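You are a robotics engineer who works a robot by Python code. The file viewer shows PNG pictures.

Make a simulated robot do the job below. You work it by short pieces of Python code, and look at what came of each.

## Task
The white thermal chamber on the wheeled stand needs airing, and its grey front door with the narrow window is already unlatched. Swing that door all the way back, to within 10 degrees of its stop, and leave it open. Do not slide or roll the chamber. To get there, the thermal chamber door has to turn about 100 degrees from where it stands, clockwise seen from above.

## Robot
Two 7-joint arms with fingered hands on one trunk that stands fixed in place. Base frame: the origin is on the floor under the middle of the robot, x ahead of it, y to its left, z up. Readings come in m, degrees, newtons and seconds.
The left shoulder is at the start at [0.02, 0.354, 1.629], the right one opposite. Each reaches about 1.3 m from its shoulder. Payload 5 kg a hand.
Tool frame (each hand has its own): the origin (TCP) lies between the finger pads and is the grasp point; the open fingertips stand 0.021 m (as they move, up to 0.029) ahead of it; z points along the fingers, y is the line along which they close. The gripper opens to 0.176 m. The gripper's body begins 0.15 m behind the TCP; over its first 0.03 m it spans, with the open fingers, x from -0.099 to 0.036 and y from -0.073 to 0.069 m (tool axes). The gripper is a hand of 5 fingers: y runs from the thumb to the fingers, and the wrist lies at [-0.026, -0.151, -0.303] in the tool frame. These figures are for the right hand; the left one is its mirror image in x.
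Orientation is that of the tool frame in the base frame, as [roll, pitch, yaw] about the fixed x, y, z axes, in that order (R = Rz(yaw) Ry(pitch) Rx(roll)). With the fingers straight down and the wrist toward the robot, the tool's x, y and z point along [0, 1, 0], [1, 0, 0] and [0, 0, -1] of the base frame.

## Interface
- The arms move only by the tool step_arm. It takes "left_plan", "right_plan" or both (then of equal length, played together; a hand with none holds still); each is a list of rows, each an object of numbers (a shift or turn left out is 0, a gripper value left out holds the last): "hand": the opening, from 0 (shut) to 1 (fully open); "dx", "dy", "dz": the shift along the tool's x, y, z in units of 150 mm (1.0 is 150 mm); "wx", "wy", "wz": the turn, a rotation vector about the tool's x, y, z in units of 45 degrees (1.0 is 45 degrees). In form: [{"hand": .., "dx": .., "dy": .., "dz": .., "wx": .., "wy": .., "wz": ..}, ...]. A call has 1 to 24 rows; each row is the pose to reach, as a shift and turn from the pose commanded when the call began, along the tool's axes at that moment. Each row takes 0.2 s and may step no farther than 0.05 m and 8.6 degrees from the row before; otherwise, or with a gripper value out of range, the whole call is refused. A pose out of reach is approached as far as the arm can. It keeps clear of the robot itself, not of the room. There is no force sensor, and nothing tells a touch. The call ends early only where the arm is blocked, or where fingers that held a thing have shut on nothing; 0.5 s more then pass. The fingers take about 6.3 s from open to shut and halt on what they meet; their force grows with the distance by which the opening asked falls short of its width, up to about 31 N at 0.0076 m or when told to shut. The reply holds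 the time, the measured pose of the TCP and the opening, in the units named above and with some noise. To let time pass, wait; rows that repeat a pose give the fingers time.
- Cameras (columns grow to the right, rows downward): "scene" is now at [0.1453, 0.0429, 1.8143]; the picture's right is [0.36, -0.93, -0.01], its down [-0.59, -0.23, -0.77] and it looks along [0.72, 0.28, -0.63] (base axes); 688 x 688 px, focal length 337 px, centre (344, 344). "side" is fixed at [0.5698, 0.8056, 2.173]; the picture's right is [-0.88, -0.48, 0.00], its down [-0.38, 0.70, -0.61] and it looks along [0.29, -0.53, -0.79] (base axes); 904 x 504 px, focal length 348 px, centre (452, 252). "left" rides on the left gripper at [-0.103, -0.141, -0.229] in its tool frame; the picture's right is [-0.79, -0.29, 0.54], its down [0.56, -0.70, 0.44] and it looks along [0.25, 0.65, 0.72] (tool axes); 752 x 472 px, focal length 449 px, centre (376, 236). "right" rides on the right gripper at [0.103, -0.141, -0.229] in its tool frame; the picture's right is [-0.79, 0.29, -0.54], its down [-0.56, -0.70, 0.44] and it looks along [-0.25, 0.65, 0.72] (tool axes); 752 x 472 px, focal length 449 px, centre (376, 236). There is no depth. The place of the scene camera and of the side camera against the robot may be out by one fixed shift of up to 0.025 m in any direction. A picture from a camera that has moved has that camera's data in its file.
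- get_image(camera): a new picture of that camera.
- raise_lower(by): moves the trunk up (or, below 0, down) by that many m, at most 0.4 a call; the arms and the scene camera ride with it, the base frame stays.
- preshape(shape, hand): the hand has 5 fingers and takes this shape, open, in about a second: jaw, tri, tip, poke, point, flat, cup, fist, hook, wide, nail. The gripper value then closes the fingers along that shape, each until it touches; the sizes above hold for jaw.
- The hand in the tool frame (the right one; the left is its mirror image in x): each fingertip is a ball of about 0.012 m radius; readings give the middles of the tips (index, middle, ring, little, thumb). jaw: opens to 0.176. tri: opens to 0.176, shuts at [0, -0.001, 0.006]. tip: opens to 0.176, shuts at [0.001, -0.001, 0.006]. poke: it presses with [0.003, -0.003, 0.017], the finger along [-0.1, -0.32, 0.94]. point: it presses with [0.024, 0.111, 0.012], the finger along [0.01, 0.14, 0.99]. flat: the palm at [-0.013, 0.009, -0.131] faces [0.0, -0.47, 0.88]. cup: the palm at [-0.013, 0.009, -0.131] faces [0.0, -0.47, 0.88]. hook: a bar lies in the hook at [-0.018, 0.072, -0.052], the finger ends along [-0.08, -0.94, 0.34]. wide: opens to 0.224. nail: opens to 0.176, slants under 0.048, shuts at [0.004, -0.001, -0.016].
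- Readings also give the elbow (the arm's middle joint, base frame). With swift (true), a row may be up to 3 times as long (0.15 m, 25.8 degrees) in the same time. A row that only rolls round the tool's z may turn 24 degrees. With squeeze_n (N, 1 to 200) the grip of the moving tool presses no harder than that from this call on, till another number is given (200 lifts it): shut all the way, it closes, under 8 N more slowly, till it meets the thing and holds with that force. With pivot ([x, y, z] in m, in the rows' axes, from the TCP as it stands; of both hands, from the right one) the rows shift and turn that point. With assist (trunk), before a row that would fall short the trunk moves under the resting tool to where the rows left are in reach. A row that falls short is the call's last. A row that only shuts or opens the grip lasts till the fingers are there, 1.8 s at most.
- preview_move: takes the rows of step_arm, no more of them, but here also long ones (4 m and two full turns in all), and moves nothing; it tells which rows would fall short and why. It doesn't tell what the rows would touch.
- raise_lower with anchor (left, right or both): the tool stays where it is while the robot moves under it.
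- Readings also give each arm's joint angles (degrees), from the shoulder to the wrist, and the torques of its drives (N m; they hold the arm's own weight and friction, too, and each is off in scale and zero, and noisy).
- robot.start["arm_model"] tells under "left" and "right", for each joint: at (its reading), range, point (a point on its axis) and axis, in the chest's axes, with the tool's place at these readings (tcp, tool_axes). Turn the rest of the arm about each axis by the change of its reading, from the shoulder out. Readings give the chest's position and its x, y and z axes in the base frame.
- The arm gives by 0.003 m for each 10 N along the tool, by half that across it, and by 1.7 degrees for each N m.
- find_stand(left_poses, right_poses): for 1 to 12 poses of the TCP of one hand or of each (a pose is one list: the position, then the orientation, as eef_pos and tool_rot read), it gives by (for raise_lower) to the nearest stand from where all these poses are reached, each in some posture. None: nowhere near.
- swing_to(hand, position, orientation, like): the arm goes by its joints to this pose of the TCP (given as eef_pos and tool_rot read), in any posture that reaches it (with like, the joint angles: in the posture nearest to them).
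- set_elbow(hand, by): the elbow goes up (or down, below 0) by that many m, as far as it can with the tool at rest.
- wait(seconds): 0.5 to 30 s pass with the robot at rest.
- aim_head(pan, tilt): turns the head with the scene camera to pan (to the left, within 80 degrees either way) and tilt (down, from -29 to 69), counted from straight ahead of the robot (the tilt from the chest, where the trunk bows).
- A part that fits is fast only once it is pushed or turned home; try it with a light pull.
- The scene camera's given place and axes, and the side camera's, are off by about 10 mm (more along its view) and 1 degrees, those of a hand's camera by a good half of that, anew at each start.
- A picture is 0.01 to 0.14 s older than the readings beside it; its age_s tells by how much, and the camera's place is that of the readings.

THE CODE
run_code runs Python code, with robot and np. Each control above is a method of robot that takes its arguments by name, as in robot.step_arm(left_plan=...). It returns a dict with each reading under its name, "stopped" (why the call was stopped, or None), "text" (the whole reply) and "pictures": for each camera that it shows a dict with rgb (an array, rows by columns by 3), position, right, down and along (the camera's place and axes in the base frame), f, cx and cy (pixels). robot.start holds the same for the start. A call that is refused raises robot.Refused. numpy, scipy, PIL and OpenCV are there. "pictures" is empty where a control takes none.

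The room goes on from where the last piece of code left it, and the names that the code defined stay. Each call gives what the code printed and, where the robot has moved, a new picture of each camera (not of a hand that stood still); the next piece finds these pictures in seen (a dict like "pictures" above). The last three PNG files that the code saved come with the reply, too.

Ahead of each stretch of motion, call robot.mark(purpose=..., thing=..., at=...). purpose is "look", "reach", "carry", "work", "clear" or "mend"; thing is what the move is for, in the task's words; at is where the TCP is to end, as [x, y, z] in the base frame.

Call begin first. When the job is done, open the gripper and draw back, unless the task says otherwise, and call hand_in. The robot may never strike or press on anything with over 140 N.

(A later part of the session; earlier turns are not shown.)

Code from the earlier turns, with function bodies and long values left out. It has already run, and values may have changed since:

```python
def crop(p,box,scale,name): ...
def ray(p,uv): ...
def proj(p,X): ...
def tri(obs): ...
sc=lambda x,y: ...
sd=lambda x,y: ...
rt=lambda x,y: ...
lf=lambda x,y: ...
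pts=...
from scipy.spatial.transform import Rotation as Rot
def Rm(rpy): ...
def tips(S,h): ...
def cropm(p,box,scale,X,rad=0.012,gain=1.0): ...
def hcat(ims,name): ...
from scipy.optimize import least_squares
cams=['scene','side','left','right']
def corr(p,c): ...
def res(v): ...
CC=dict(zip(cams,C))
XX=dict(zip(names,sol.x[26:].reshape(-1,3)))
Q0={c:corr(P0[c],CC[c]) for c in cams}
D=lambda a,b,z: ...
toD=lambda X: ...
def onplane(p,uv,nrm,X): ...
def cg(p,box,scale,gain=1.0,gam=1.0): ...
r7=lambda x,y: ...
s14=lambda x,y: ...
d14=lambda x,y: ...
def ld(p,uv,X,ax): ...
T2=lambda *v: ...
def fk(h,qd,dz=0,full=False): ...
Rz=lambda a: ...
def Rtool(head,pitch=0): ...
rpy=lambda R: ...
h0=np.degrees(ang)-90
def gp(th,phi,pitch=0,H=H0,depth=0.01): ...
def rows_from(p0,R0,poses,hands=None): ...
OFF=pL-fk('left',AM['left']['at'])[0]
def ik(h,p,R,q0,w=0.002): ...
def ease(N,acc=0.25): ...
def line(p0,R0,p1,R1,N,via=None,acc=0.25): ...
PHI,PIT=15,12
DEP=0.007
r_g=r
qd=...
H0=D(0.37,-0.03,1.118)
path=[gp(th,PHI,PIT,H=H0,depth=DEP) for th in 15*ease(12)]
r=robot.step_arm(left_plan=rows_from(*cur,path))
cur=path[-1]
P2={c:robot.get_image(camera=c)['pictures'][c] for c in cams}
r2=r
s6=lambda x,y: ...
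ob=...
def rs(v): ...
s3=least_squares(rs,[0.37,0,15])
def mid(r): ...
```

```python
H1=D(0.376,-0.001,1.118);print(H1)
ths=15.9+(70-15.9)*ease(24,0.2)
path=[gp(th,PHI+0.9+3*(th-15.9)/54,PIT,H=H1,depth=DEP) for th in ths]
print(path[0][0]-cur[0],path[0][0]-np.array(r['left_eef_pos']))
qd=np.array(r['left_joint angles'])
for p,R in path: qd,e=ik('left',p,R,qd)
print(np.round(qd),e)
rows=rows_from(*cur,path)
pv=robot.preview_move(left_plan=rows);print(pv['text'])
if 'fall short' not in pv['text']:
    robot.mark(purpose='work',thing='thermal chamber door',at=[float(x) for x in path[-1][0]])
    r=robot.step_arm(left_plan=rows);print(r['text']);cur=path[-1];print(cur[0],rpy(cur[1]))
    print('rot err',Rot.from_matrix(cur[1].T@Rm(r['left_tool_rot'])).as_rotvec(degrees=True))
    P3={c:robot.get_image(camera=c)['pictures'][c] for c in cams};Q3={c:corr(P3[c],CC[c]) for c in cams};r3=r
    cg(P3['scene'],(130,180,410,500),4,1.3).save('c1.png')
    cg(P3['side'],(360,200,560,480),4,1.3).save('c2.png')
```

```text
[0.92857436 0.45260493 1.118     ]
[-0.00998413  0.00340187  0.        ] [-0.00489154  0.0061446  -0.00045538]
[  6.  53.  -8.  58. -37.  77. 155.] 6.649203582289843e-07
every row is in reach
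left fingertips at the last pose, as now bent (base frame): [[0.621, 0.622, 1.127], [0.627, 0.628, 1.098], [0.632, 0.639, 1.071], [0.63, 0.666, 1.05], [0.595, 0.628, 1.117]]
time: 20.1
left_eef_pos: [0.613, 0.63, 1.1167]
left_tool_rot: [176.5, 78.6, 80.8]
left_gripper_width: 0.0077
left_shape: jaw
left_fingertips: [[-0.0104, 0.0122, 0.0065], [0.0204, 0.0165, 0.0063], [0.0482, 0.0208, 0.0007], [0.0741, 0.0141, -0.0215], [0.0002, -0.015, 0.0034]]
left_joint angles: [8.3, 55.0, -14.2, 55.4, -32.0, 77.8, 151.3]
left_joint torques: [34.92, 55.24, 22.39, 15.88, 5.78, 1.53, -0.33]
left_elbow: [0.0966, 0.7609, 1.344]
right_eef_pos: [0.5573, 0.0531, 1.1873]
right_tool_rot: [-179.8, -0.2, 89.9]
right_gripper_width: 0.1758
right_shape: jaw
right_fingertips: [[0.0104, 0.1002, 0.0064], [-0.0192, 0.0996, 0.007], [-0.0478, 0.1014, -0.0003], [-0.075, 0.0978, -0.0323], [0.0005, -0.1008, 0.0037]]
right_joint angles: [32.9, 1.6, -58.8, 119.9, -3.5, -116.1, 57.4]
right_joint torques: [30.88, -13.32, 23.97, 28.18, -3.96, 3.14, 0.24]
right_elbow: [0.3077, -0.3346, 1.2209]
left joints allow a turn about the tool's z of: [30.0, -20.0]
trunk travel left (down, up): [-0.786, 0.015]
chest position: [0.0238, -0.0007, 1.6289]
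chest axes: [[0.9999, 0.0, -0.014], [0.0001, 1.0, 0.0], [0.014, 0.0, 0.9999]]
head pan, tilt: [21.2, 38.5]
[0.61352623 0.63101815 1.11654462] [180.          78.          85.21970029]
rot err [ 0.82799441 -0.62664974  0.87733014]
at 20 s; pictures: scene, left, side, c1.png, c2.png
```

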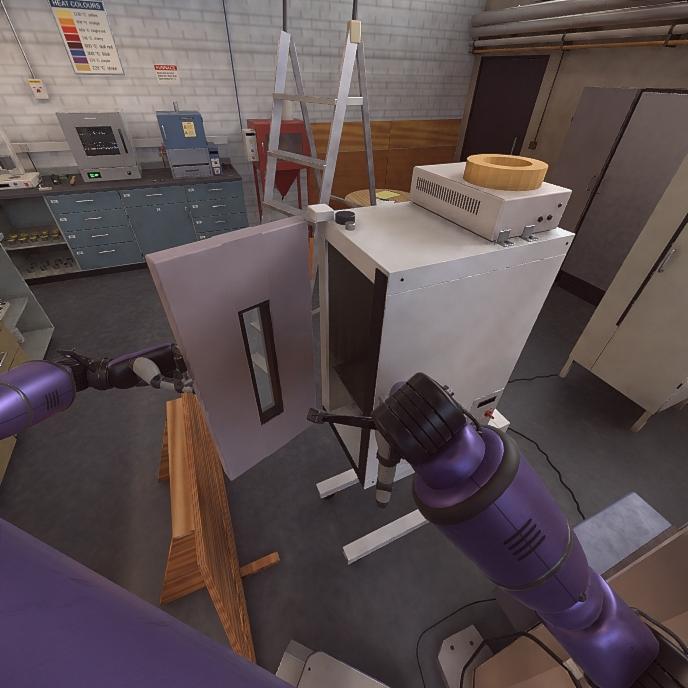

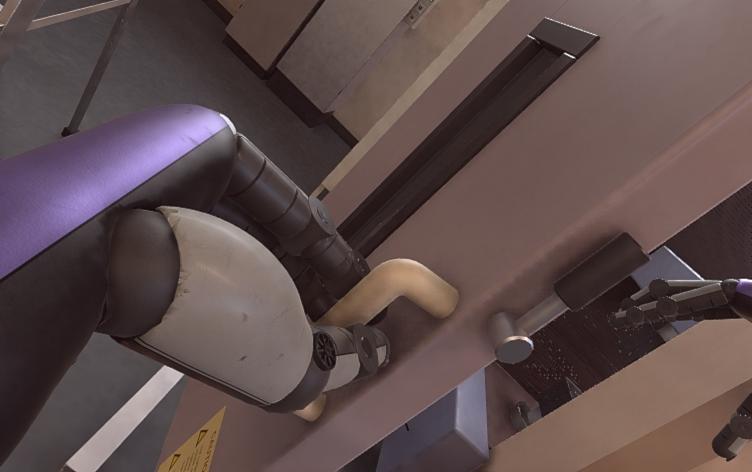

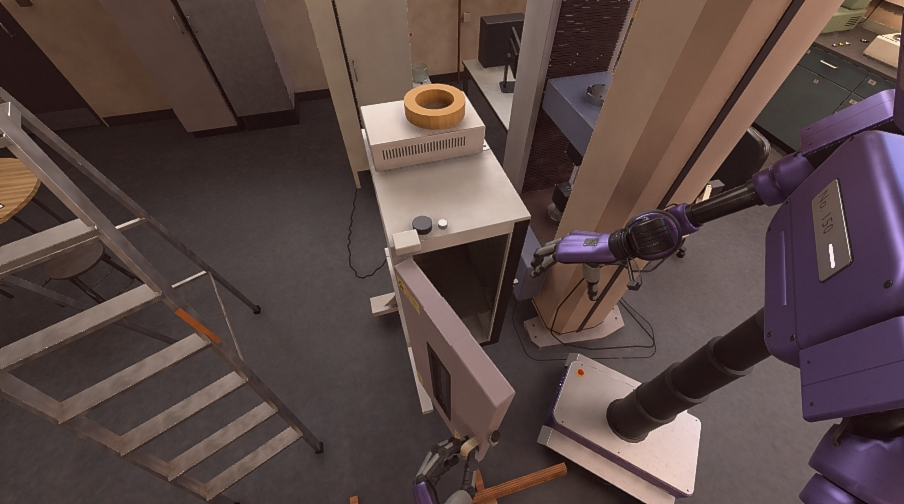

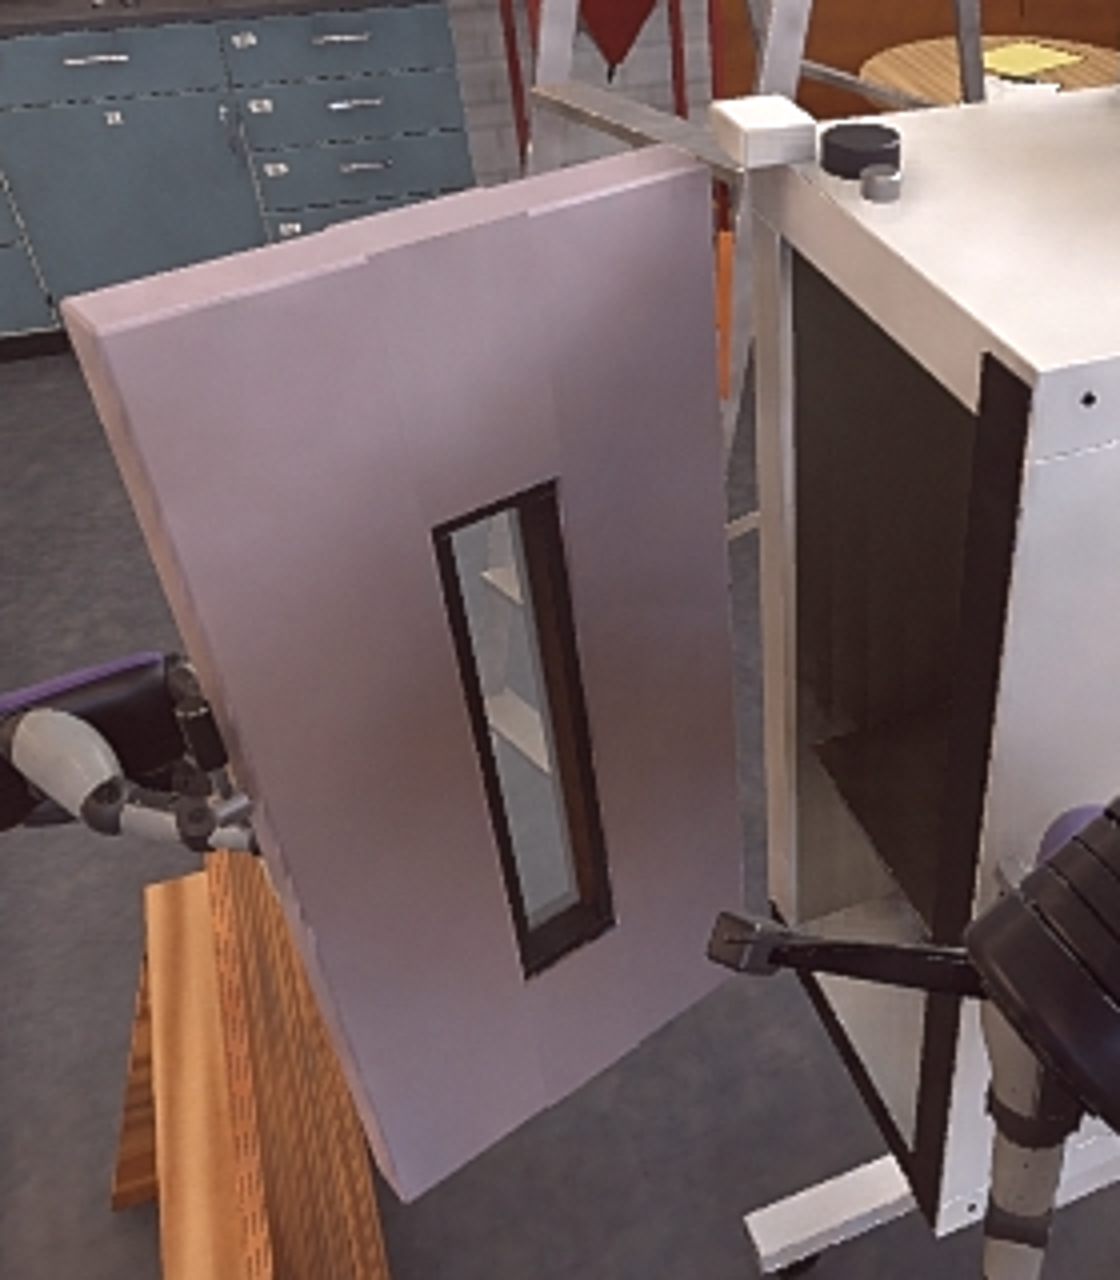

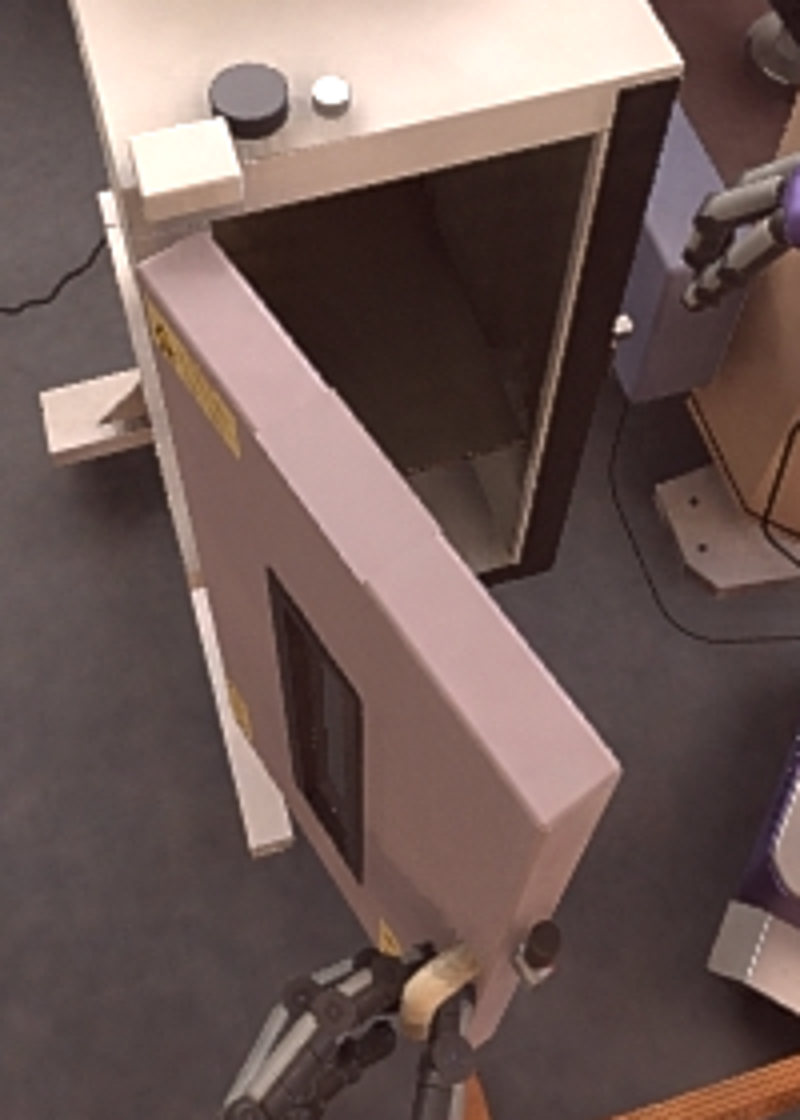

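```python
def Dt(th,a,b,z): return H1+Rz(-th)@(D(a,b,z)-H1)
def toDt(th,X): return toD(H1+Rz(th)@(np.array(X)-H1))
def fitang(obs,th0):
    f=lambda v:np.concatenate([proj(q,H1+Rz(-v[0])@(XX[k]-H1))-np.array(uv) for q,k,uv in obs])
    s=least_squares(f,[th0]);return s.x[0],np.round(s.fun,1)
print(fitang([(Q3['side'],'top_front_near',(360+545/4,200+830/4)),(Q3['side'],'top_back_near',(360+620/4,200+770/4))],70))
print(fitang([(Q3['scene'],'top_front_near',(130+62/4,180+302/4)),(Q3['scene'],'top_back_near',(130+98/4,180+335/4))],70))
def handpts(op):
    w=op*0.088;P=[]
    for x,dz in((-0.01,0),(0.02,0),(0.048,-0.007),(0.075,-0.028)):
        ch=np.array([[x,0.012+w,0.007+dz],[x,0.035+0.85*w,-0.016+dz],[x,0.058+0.6*w,-0.045+dz],[x,0.055,-0.115]])
        for i in range(3):
            for s in(0,.5): P.append(ch[i]*(1-s)+ch[i+1]*s)
    ch=np.array([[0,-0.012-w,0.013],[0,-0.035-0.8*w,-0.03],[0,-0.05-0.5*w,-0.08],[0,-0.07,-0.15]])
    for i in range(3):
        for s in(0,.5): P.append(ch[i]*(1-s)+ch[i+1]*s)
    return np.array(P)
def clear(th,p,R,op):
    X=np.array([toDt(th,p+R@x) for x in handpts(op)])
    box=lambda lo,hi:np.linalg.norm(np.maximum(0,np.maximum(np.array(lo)-X,X-np.array(hi))),axis=1).min()-0.013
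    return np.round([box([0,-0.047,0.72],[0.375,0,1.52]),box([0.0136,0.0423,1.04],[0.0136,0.0423,1.165])-0.011,box([-0.027,-0.037,1.175],[0,-0.012,1.275])],3)
from scipy.interpolate import CubicSpline,PchipInterpolator
TH=69.8
st=toDt(TH,cur[0]);print(st)
def trans(pit,phiE=126,N=24):
    K=np.array([[st[0],st[1],st[2],18.7,12],[-0.003,0.085,1.125,30,12],[-0.075,0.08,1.125,55,12+(pit-12)*.3],[-0.105,-0.02,1.125,82,12+(pit-12)*.6],[-0.055,-0.11,1.125,108,12+(pit-12)*.9],[0.045,-0.095,1.125,phiE,pit]])
    s=np.array([0,0.16,0.37,0.59,0.81,1.0])
    cs=CubicSpline(s,K[:,:3],bc_type='natural');ps=PchipInterpolator(s,K[:,3:])
    e=ease(N,0.15)
    path=[(Dt(TH,*cs(x)),Rtool(h0-TH+ps(x)[0],ps(x)[1])) for x in e]
    hands=np.interp(e,[0,0.3,0.9,1],[0.27,0.27,0.0,0.0])
    return path,hands
for pit in(5,12,20):
    path,hands=trans(pit)
    qd=np.array(r['left_joint angles'])
    for i,((p,R),op) in enumerate(zip(path,hands)):
        qd,e=ik('left',p,R,qd)
        if pit==12 or i%4==3: print(i,toDt(TH,p),clear(TH,p,R,op),np.round(qd),np.round(fk('left',qd,full=True)[2][[3,5]]+OFF,2).tolist())
    print(pit,robot.preview_move(left_plan=rows_from(*cur,path,hands))['text'])
```

```text
(np.float64(71.80211122191537), array([-2.3, -2.1, -1.5, -2.3]))
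(np.float64(71.6338394525929), array([ 1. , -0. ,  0.2, -1.5]))
[0.0159 0.0371 1.1165]
3 [0.0067 0.0724 1.123 ] [0.037 0.01  0.066] [  1.  57. -10.  59. -28.  70. 153.] [[0.08, 0.77, 1.35], [0.46, 0.96, 1.16]]
7 [-0.0518  0.0924  1.1256] [0.075 0.054 0.083] [-29.  54.  14.  79. -20.  48. 150.] [[-0.07, 0.76, 1.35], [0.32, 0.93, 1.16]]
11 [-0.1022  0.0277  1.1248] [0.086 0.075 0.076] [-46.  32.  27. 105. -20.  21. 144.] [[-0.24, 0.63, 1.31], [0.18, 0.76, 1.14]]
15 [-0.0911 -0.0742  1.1251] [0.072 0.113 0.06 ] [-43.  -2.  24. 123. -30.   4. 131.] [[-0.28, 0.35, 1.23], [0.14, 0.53, 1.13]]
19 [-0.0158 -0.1117  1.125 ] [0.039 0.117 0.053] [-36. -13.   7. 124. -90. -27. 172.] [[-0.22, 0.25, 1.2], [0.23, 0.34, 1.14]]
23 [ 0.045 -0.095  1.125] [0.015 0.094 0.039] [-25.  -5.  -5. 116. -90. -53. 172.] [[-0.14, 0.31, 1.15], [0.32, 0.29, 1.13]]
5 every row is in reach
left fingertips at the last pose, as now bent (base frame): [[0.591, 0.511, 1.136], [0.589, 0.515, 1.107], [0.578, 0.518, 1.078], [0.557, 0.506, 1.054], [0.594, 0.484, 1.126]]
0 [0.0155 0.0395 1.1169] [0.008 0.013 0.054] [  7.  56. -14.  58. -32.  75. 153.] [[0.1, 0.76, 1.34], [0.49, 0.95, 1.15]]
1 [0.0143 0.0466 1.1183] [0.014 0.011 0.056] [  6.  56. -13.  58. -31.  75. 153.] [[0.1, 0.77, 1.34], [0.48, 0.95, 1.16]]
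2 [0.0118 0.0581 1.1204] [0.024 0.007 0.06 ] [  5.  57. -12.  58. -30.  73. 153.] [[0.09, 0.77, 1.34], [0.47, 0.96, 1.16]]
3 [0.0067 0.0724 1.123 ] [0.037 0.01  0.066] [  1.  57. -10.  59. -28.  70. 153.] [[0.08, 0.77, 1.35], [0.46, 0.96, 1.16]]
4 [-0.0023  0.0844  1.1249] [0.049 0.019 0.073] [ -4.  58.  -6.  62. -26.  66. 152.] [[0.06, 0.78, 1.35], [0.43, 0.96, 1.16]]
5 [-0.0161  0.0921  1.1259] [0.059 0.031 0.077] [-11.  59.  -1.  67. -24.  61. 152.] [[0.02, 0.78, 1.36], [0.4, 0.96, 1.16]]
6 [-0.0333  0.0948  1.126 ] [0.068 0.045 0.081] [-21.  57.   7.  73. -21.  54. 151.] [[-0.02, 0.78, 1.36], [0.36, 0.95, 1.16]]
7 [-0.0518  0.0924  1.1256] [0.075 0.054 0.083] [-30.  55.  14.  80. -20.  47. 150.] [[-0.07, 0.77, 1.36], [0.32, 0.93, 1.16]]
8 [-0.0695  0.0842  1.1251] [0.081 0.06  0.084] [-37.  51.  20.  87. -20.  40. 150.] [[-0.12, 0.75, 1.35], [0.27, 0.9, 1.16]]
9 [-0.0842  0.0702  1.1248] [0.084 0.065 0.082] [-42.  46.  24.  94. -20.  33. 149.] [[-0.16, 0.72, 1.35], [0.24, 0.86, 1.16]]
10 [-0.0951  0.0509  1.1247] [0.085 0.07  0.079] [-45.  40.  27. 101. -21.  25. 148.] [[-0.2, 0.69, 1.34], [0.2, 0.81, 1.16]]
11 [-0.1022  0.0277  1.1248] [0.086 0.075 0.077] [-48.  34.  27. 107. -22.  18. 146.] [[-0.24, 0.65, 1.32], [0.18, 0.76, 1.16]]
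12 [-0.1054  0.0022  1.1249] [0.081 0.082 0.072] [-49.  27.  27. 114. -24.  11. 144.] [[-0.27, 0.6, 1.31], [0.16, 0.71, 1.16]]
13 [-0.1046 -0.0244  1.125 ] [0.08  0.091 0.066] [-49.  20.  26. 119. -26.   5. 141.] [[-0.29, 0.54, 1.29], [0.14, 0.65, 1.16]]
14 [-0.0999 -0.0504  1.1251] [0.078 0.102 0.063] [-48.  12.  24. 123. -29.  -1. 138.] [[-0.3, 0.47, 1.27], [0.14, 0.58, 1.16]]
15 [-0.0911 -0.0742  1.1251] [0.071 0.113 0.059] [-46.   3.  21. 127. -33.  -5. 134.] [[-0.3, 0.4, 1.25], [0.14, 0.52, 1.16]]
16 [-0.0783 -0.0937  1.125 ] [0.065 0.121 0.059] [-44.  -6.  20. 129. -38.  -8. 131.] [[-0.28, 0.31, 1.23], [0.15, 0.47, 1.16]]
17 [-0.0614 -0.1072  1.125 ] [0.058 0.125 0.06 ] [-40. -16.  19. 129. -44.  -8. 128.] [[-0.25, 0.23, 1.23], [0.17, 0.42, 1.16]]
18 [-0.0403 -0.113   1.125 ] [0.049 0.124 0.057] [-37. -23.  17. 129. -60. -10. 136.] [[-0.21, 0.17, 1.23], [0.2, 0.38, 1.16]]
19 [-0.0158 -0.1117  1.125 ] [0.039 0.116 0.051] [-34. -23.  13. 127. -77. -19. 150.] [[-0.19, 0.17, 1.22], [0.23, 0.34, 1.16]]
20 [ 0.0097 -0.106   1.125 ] [0.027 0.105 0.043] [-30. -23.   9. 124. -83. -26. 154.] [[-0.16, 0.16, 1.2], [0.27, 0.32, 1.16]]
21 [ 0.0292 -0.1002  1.125 ] [0.019 0.098 0.037] [-27. -23.   8. 122. -86. -31. 155.] [[-0.14, 0.16, 1.19], [0.3, 0.3, 1.16]]
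22 [ 0.041  -0.0963  1.125 ] [0.016 0.094 0.035] [-25. -23.   7. 120. -88. -34. 156.] [[-0.12, 0.16, 1.19], [0.32, 0.29, 1.16]]
23 [ 0.045 -0.095  1.125] [0.014 0.093 0.034] [-24. -23.   7. 120. -88. -35. 156.] [[-0.12, 0.16, 1.18], [0.33, 0.29, 1.16]]
12 every row is in reach
left fingertips at the last pose, as now bent (base frame): [[0.592, 0.512, 1.135], [0.586, 0.514, 1.106], [0.573, 0.517, 1.079], [0.549, 0.504, 1.058], [0.594, 0.484, 1.125]]
3 [0.0067 0.0724 1.123 ] [0.037 0.01  0.066] [  1.  57. -10.  59. -28.  70. 153.] [[0.08, 0.77, 1.35], [0.46, 0.96, 1.16]]
7 [-0.0518  0.0924  1.1256] [0.076 0.054 0.083] [-31.  55.  15.  81. -21.  46. 151.] [[-0.07, 0.77, 1.36], [0.32, 0.93, 1.17]]
11 [-0.1022  0.0277  1.1248] [0.085 0.074 0.078] [-50.  37.  28. 110. -24.  14. 148.] [[-0.24, 0.67, 1.34], [0.18, 0.76, 1.18]]
15 [-0.0911 -0.0742  1.1251] [0.07  0.112 0.059] [-49.  11.  18. 131. -35. -16. 138.] [[-0.31, 0.46, 1.27], [0.14, 0.52, 1.19]]
19 [-0.0158 -0.1117  1.125 ] [0.038 0.115 0.049] [-35. -17.   8. 131. -60. -32. 131.] [[-0.21, 0.22, 1.2], [0.24, 0.34, 1.2]]
23 [ 0.045 -0.095  1.125] [0.012 0.092 0.029] [-23. -23.   6. 124. -74. -41. 136.] [[-0.11, 0.16, 1.18], [0.33, 0.29, 1.2]]
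20 every row is in reach
left fingertips at the last pose, as now bent (base frame): [[0.593, 0.512, 1.133], [0.583, 0.514, 1.106], [0.566, 0.515, 1.081], [0.54, 0.502, 1.064], [0.594, 0.484, 1.125]]
at 20 s; pictures: scene, side
```

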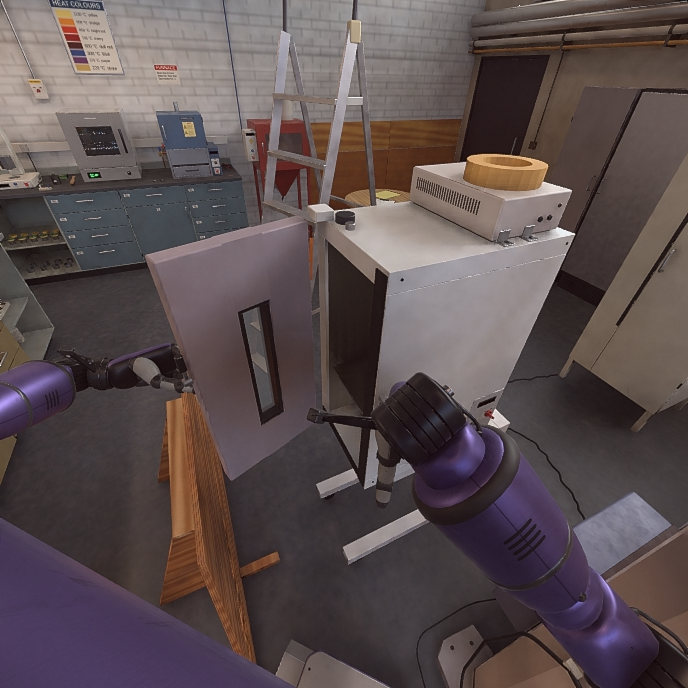

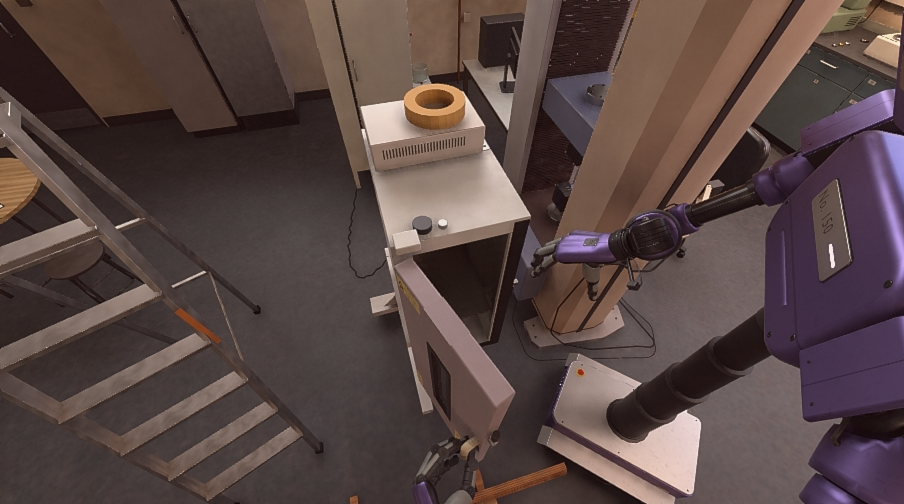

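```python
robot.mark(purpose='clear',thing='handle of the thermal chamber door',at=[float(x) for x in cur[0]])
r=robot.step_arm(left_plan=[{'hand':0.3}]);print(r['text'])
P4={c:robot.get_image(camera=c)['pictures'][c] for c in ('scene','side')}
hcat([cg(P3['side'],(420,340,540,500),5,1.3),cg(P4['side'],(420,340,540,500),5,1.3)],'c1.png')
for t in tips(r,'left'): print(toDt(TH,t))
```

```text
time: 21.6
left_eef_pos: [0.6134, 0.6325, 1.1164]
left_tool_rot: [-179.5, 77.8, 85.8]
left_gripper_width: 0.053
left_shape: jaw
left_fingertips: [[-0.0101, 0.0384, 0.0062], [0.0203, 0.0395, 0.006], [0.0485, 0.04, 0.0001], [0.074, 0.0429, -0.0211], [-0.0003, -0.0416, 0.0065]]
left_joint angles: [6.8, 55.8, -13.7, 57.4, -31.9, 75.5, 152.0]
left_joint torques: [37.08, 53.02, 24.46, 16.98, 6.97, 2.76, -0.28]
left_elbow: [0.09, 0.7601, 1.3465]
right_eef_pos: [0.557, 0.0533, 1.1874]
right_tool_rot: [-179.8, -0.1, 89.9]
right_gripper_width: 0.1758
right_shape: jaw
right_fingertips: [[0.0104, 0.1002, 0.0064], [-0.0192, 0.0996, 0.007], [-0.0478, 0.1014, -0.0003], [-0.075, 0.0978, -0.0323], [0.0005, -0.1008, 0.0037]]
right_joint angles: [32.9, 1.5, -58.8, 119.9, -3.5, -116.1, 57.4]
right_joint torques: [30.27, -12.45, 23.44, 28.49, -4.23, 3.07, 0.39]
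right_elbow: [0.3077, -0.3346, 1.2209]
left joints allow a turn about the tool's z of: [30.0, -20.0]
trunk travel left (down, up): [-0.786, 0.015]
chest position: [0.0235, -0.0003, 1.6288]
chest axes: [[0.9999, 0.0, -0.0138], [0.0, 1.0, -0.0002], [0.0138, 0.0002, 0.9999]]
head pan, tilt: [21.2, 38.5]
[0.0543 0.043  1.1249]
[0.0531 0.0496 1.0952]
[0.0498 0.0609 1.0689]
[0.0441 0.0865 1.0485]
[-0.0221  0.0189  1.1154]
at 22 s; pictures: scene, left, side, c1.png
```

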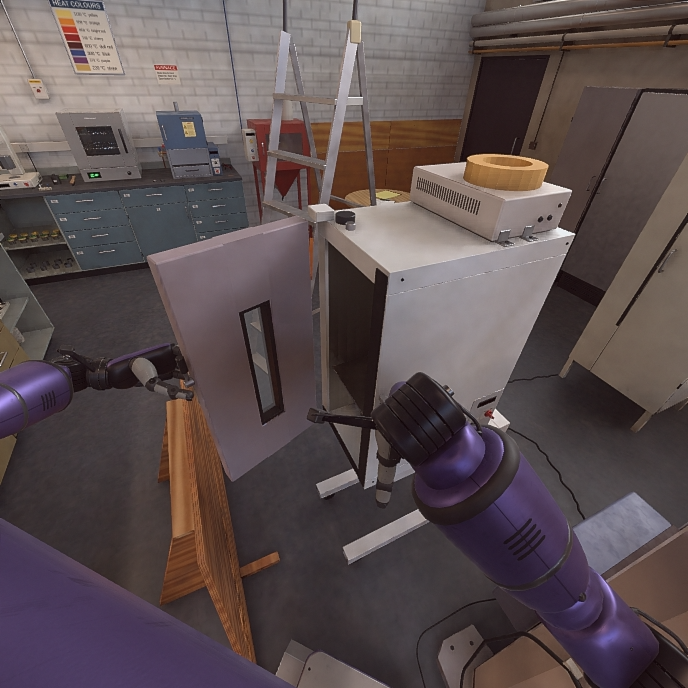

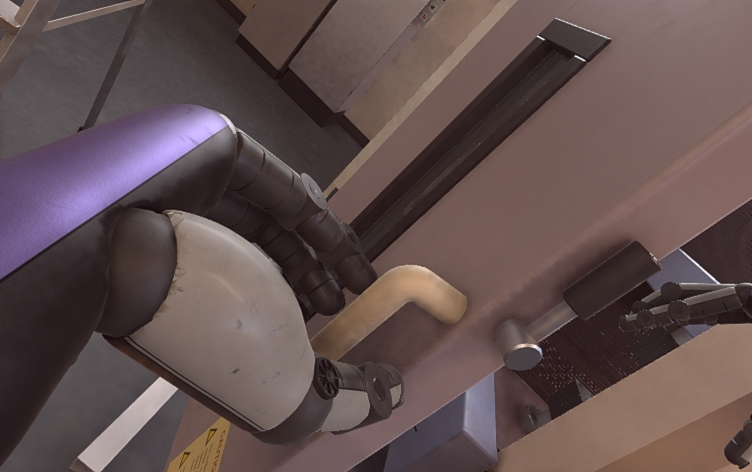

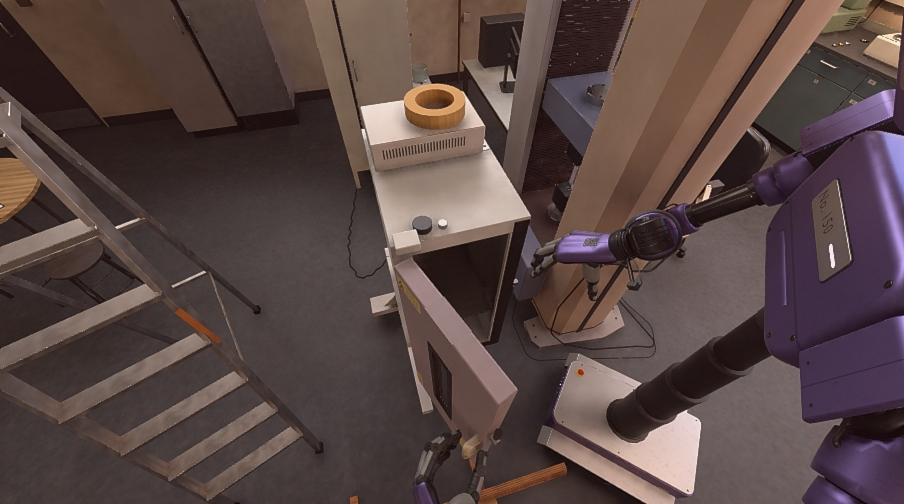

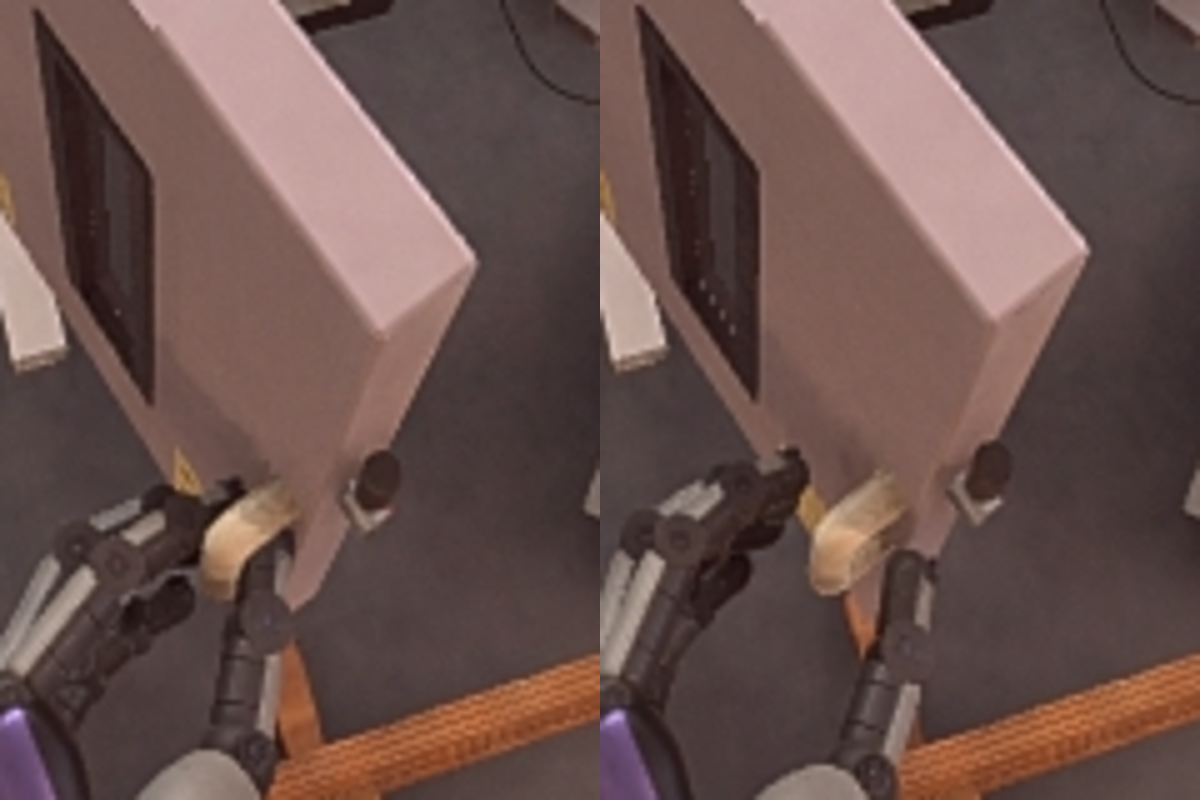

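```python
import time
time.sleep(2.5)
g=robot.get_image(camera='side');print(g['text'][:200])
hcat([cg(P4['side'],(420,340,540,500),5,1.3),cg(g['pictures']['side'],(420,340,540,500),5,1.3)],'c1.png')
```

```text
taken
at 22 s; pictures: c1.png
```

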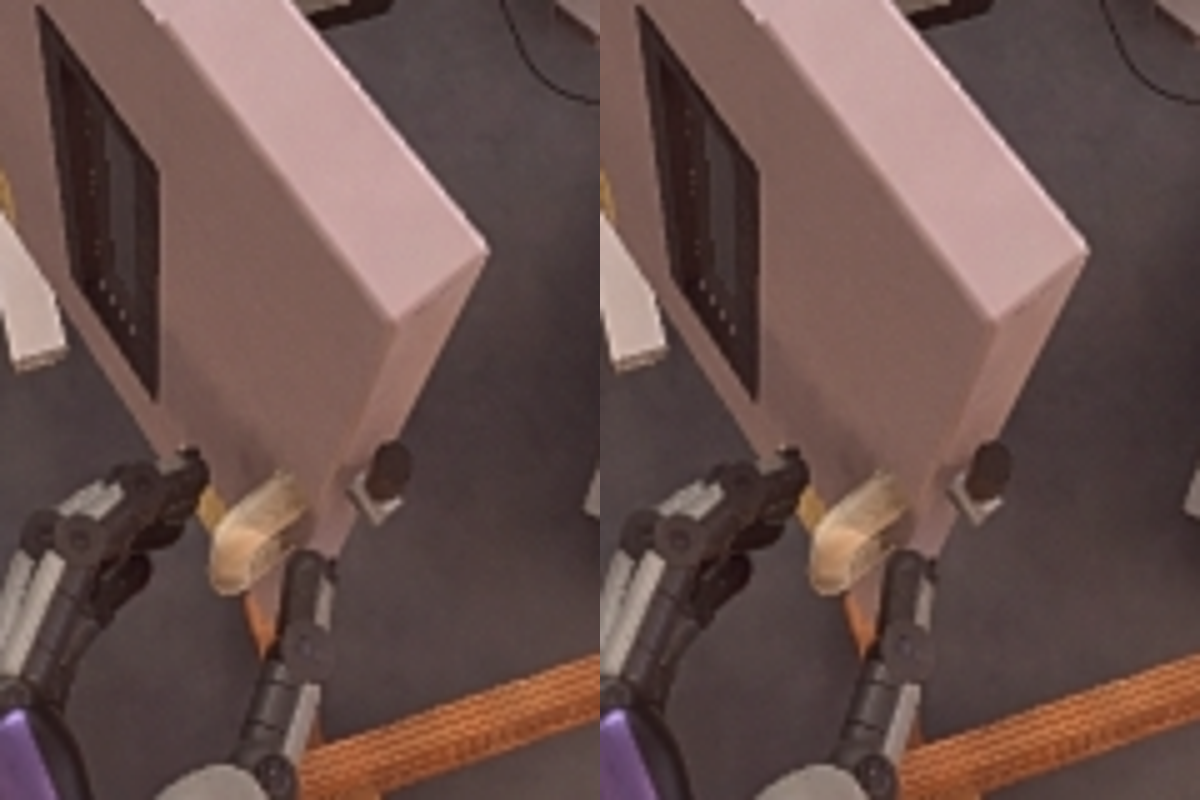

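```python
TH=69.5;st=toDt(TH,cur[0]);ph0=(-(180-85.2197))-(h0-TH)
K=np.array([[st[0],st[1],st[2],ph0,12],[0.0,0.083,1.125,29,12],[-0.062,0.075,1.125,52,15],[-0.085,-0.02,1.125,80,19],[-0.045,-0.107,1.125,107,20],[0.045,-0.10,1.125,126,20]])
s=np.array([0,0.17,0.37,0.59,0.81,1.0]);cs=CubicSpline(s,K[:,:3],bc_type='natural');ps=PchipInterpolator(s,K[:,3:])
e=ease(24,0.15)
path=[(Dt(TH,*cs(x)),Rtool(h0-TH+ps(x)[0],ps(x)[1])) for x in e]
hands=np.interp(e,[0,0.28,0.85,1],[0.3,0.3,0.0,0.0])
print(np.array([clear(TH,p,R,op) for (p,R),op in zip(path,hands)]).T)
rows=rows_from(*cur,path,hands)
pv=robot.preview_move(left_plan=rows);print(pv['text'])
if 'fall short' not in pv['text']:
    robot.mark(purpose='reach',thing='inner face of the thermal chamber door',at=[float(x) for x in path[-1][0]])
    r=robot.step_arm(left_plan=rows,squeeze_n=10);print(r['text']);cur=path[-1];print(cur[0],rpy(cur[1]))
    for t in tips(r,'left'): print(toDt(TH,t))
```

```text
[[0.01  0.015 0.023 0.034 0.044 0.053 0.06  0.066 0.07  0.071 0.07  0.067
  0.06  0.058 0.057 0.053 0.05  0.047 0.043 0.035 0.026 0.021 0.018 0.017]
 [0.015 0.012 0.009 0.009 0.016 0.026 0.038 0.043 0.047 0.049 0.051 0.054
  0.061 0.072 0.085 0.099 0.11  0.117 0.118 0.112 0.105 0.1   0.097 0.097]
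 [0.054 0.056 0.059 0.065 0.07  0.073 0.075 0.076 0.076 0.073 0.068 0.065
  0.057 0.049 0.048 0.047 0.05  0.052 0.051 0.046 0.04  0.035 0.034 0.033]]
every row is in reach
left fingertips at the last pose, as now bent (base frame): [[0.585, 0.531, 1.133], [0.575, 0.53, 1.105], [0.56, 0.527, 1.081], [0.531, 0.524, 1.064], [0.599, 0.453, 1.124]]
time: 27.1
left_eef_pos: [0.584, 0.4927, 1.1269]
left_tool_rot: [179.7, 70.2, -167.6]
left_gripper_width: 0.0
left_shape: jaw
left_fingertips: [[-0.0118, 0.0082, 0.0076], [0.0182, 0.0083, 0.0067], [0.0474, 0.0102, -0.0002], [0.0737, 0.0125, -0.0211], [0.0002, -0.0126, 0.0045]]
left_joint angles: [-22.6, 1.3, -10.5, 124.0, -70.3, -66.0, 147.9]
left_joint torques: [16.08, -0.16, -1.23, 35.51, -6.86, 2.33, -0.22]
left_elbow: [-0.1382, 0.3594, 1.1513]
right_eef_pos: [0.5569, 0.0531, 1.1874]
right_tool_rot: [-179.8, -0.1, 89.9]
right_gripper_width: 0.1758
right_shape: jaw
right_fingertips: [[0.0104, 0.1002, 0.0064], [-0.0192, 0.0996, 0.007], [-0.0478, 0.1014, -0.0003], [-0.075, 0.0978, -0.0323], [0.0005, -0.1008, 0.0037]]
right_joint angles: [33.0, 1.5, -58.7, 119.9, -3.5, -116.2, 57.3]
right_joint torques: [31.06, -12.78, 22.53, 28.73, -4.18, 3.11, 0.31]
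right_elbow: [0.3097, -0.3384, 1.2192]
left joints allow a turn about the tool's z of: [270.0, -50.0]
trunk travel left (down, up): [-0.786, 0.015]
chest position: [0.022, -0.0003, 1.6275]
chest axes: [[0.9999, -0.0001, -0.0136], [0.0001, 1.0, 0.0], [0.0136, 0.0, 0.9999]]
head pan, tilt: [21.2, 38.5]
[0.58533059 0.49192057 1.125     ] [-180.           70.         -167.18585526]
[ 0.0477 -0.0866  1.1354]
[ 0.0387 -0.093   1.1075]
[ 0.0243 -0.101   1.0824]
[-2.0000e-04 -1.1580e-01  1.0647e+00]
[ 0.0542 -0.1076  1.1252]
at 27 s; pictures: scene, left, side
```

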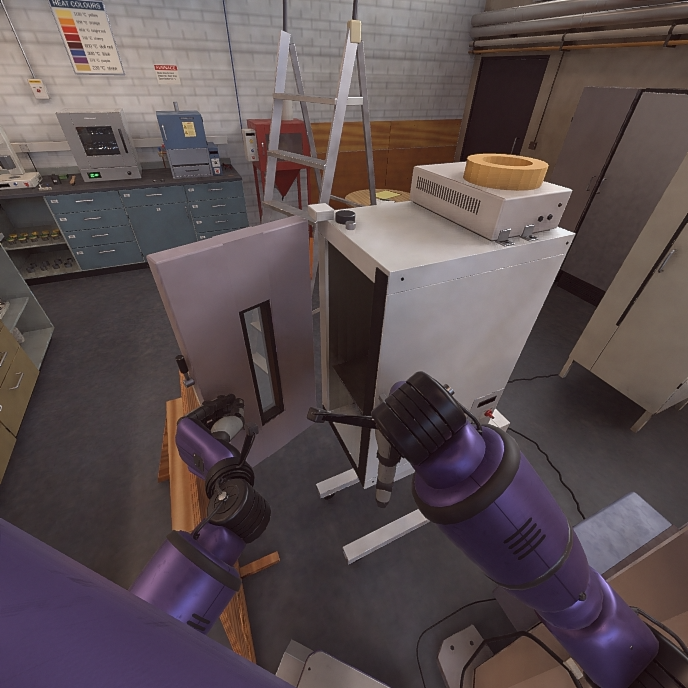

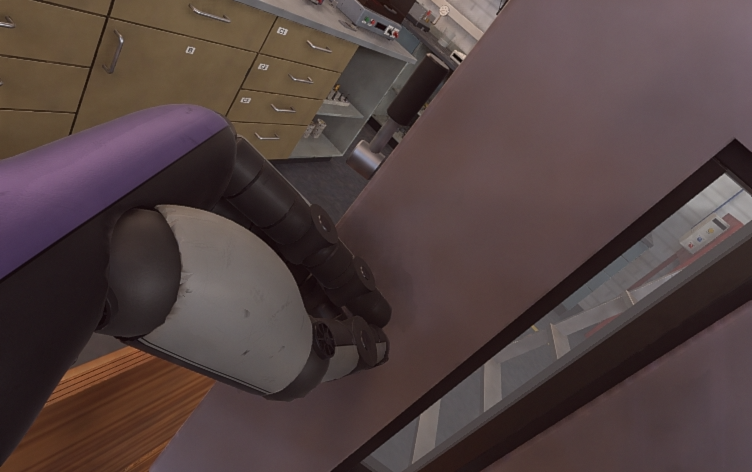

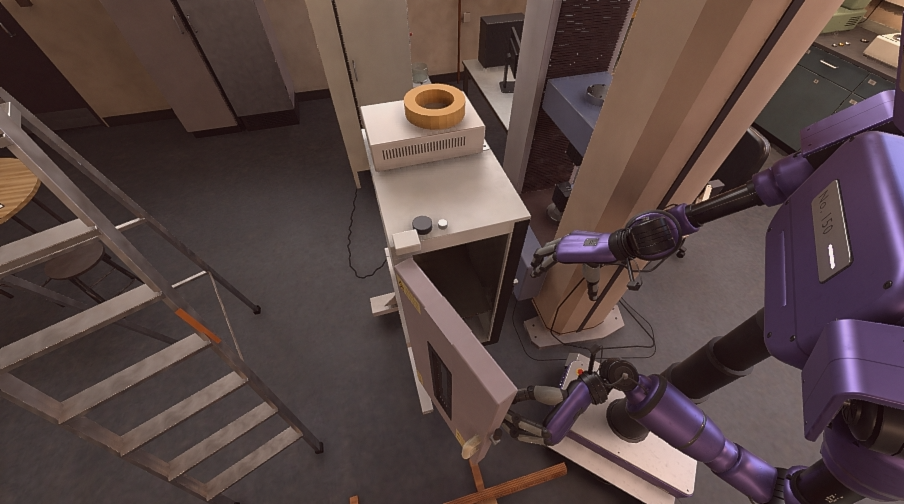

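```python
Rp=cur[1]
pp=lambda th:(Dt(th,0.047,-0.073,1.125),Rp)
print(pp(64.8)[0]-cur[0])
path=[pp(th) for th in 64.8+(93-64.8)*ease(20,0.3)]
pv=robot.preview_move(left_plan=rows_from(*cur,path+[pp(100),pp(110),pp(115)]));print(pv['text'])
def report(r,tag=''):
    e=np.array(r['left_eef_pos'])-cur[0]
    print(tag,r['time'],r['stopped'],'err mm',np.round(e*1000,1),'rot',np.round(Rot.from_matrix(cur[1].T@Rm(r['left_tool_rot'])).as_rotvec(degrees=True),2),'\n  tips',r['left_fingertips'][0],r['left_fingertips'][1],r['left_fingertips'][4],'\n  tq',r['left_joint torques'],r['left_joint angles'],r['chest position'])
if 'fall short' not in pv['text']:
    robot.mark(purpose='work',thing='thermal chamber door',at=[float(x) for x in pp(102)[0]])
    r=robot.step_arm(left_plan=rows_from(*cur,path));cur=path[-1];report(r)
    P5={c:robot.get_image(camera=c)['pictures'][c] for c in ('scene','side')};Q5={c:corr(P5[c],CC[c]) for c in P5}
    cg(P5['scene'],(90,180,410,500),4,1.3).save('c1.png')
    cg(P5['side'],(340,200,540,504),4,1.3).save('c2.png')
```

```text
[ 8.39043960e-03 -3.28437344e-03  2.22044605e-16]
every row is in reach
left fingertips at the last pose, as now bent (base frame): [[0.749, 0.743, 1.135], [0.739, 0.74, 1.107], [0.723, 0.739, 1.081], [0.694, 0.736, 1.064], [0.748, 0.722, 1.125]]
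 31.6 None err mm [0.1 0.3 1. ] rot [ 0.01 -0.2   0.  ] 
  tips [-0.0118, 0.0082, 0.0076] [0.0182, 0.0083, 0.0067] [0.0002, -0.0126, 0.0045] 
  tq [22.8, 15.71, 9.29, 34.61, -6.8, 2.43, -0.33] [-15.7, 15.6, -1.0, 118.0, -52.2, -64.7, 147.9] [0.0223, -0.0003, 1.6279]
at 32 s; pictures: scene, left, side, c1.png, c2.png
```

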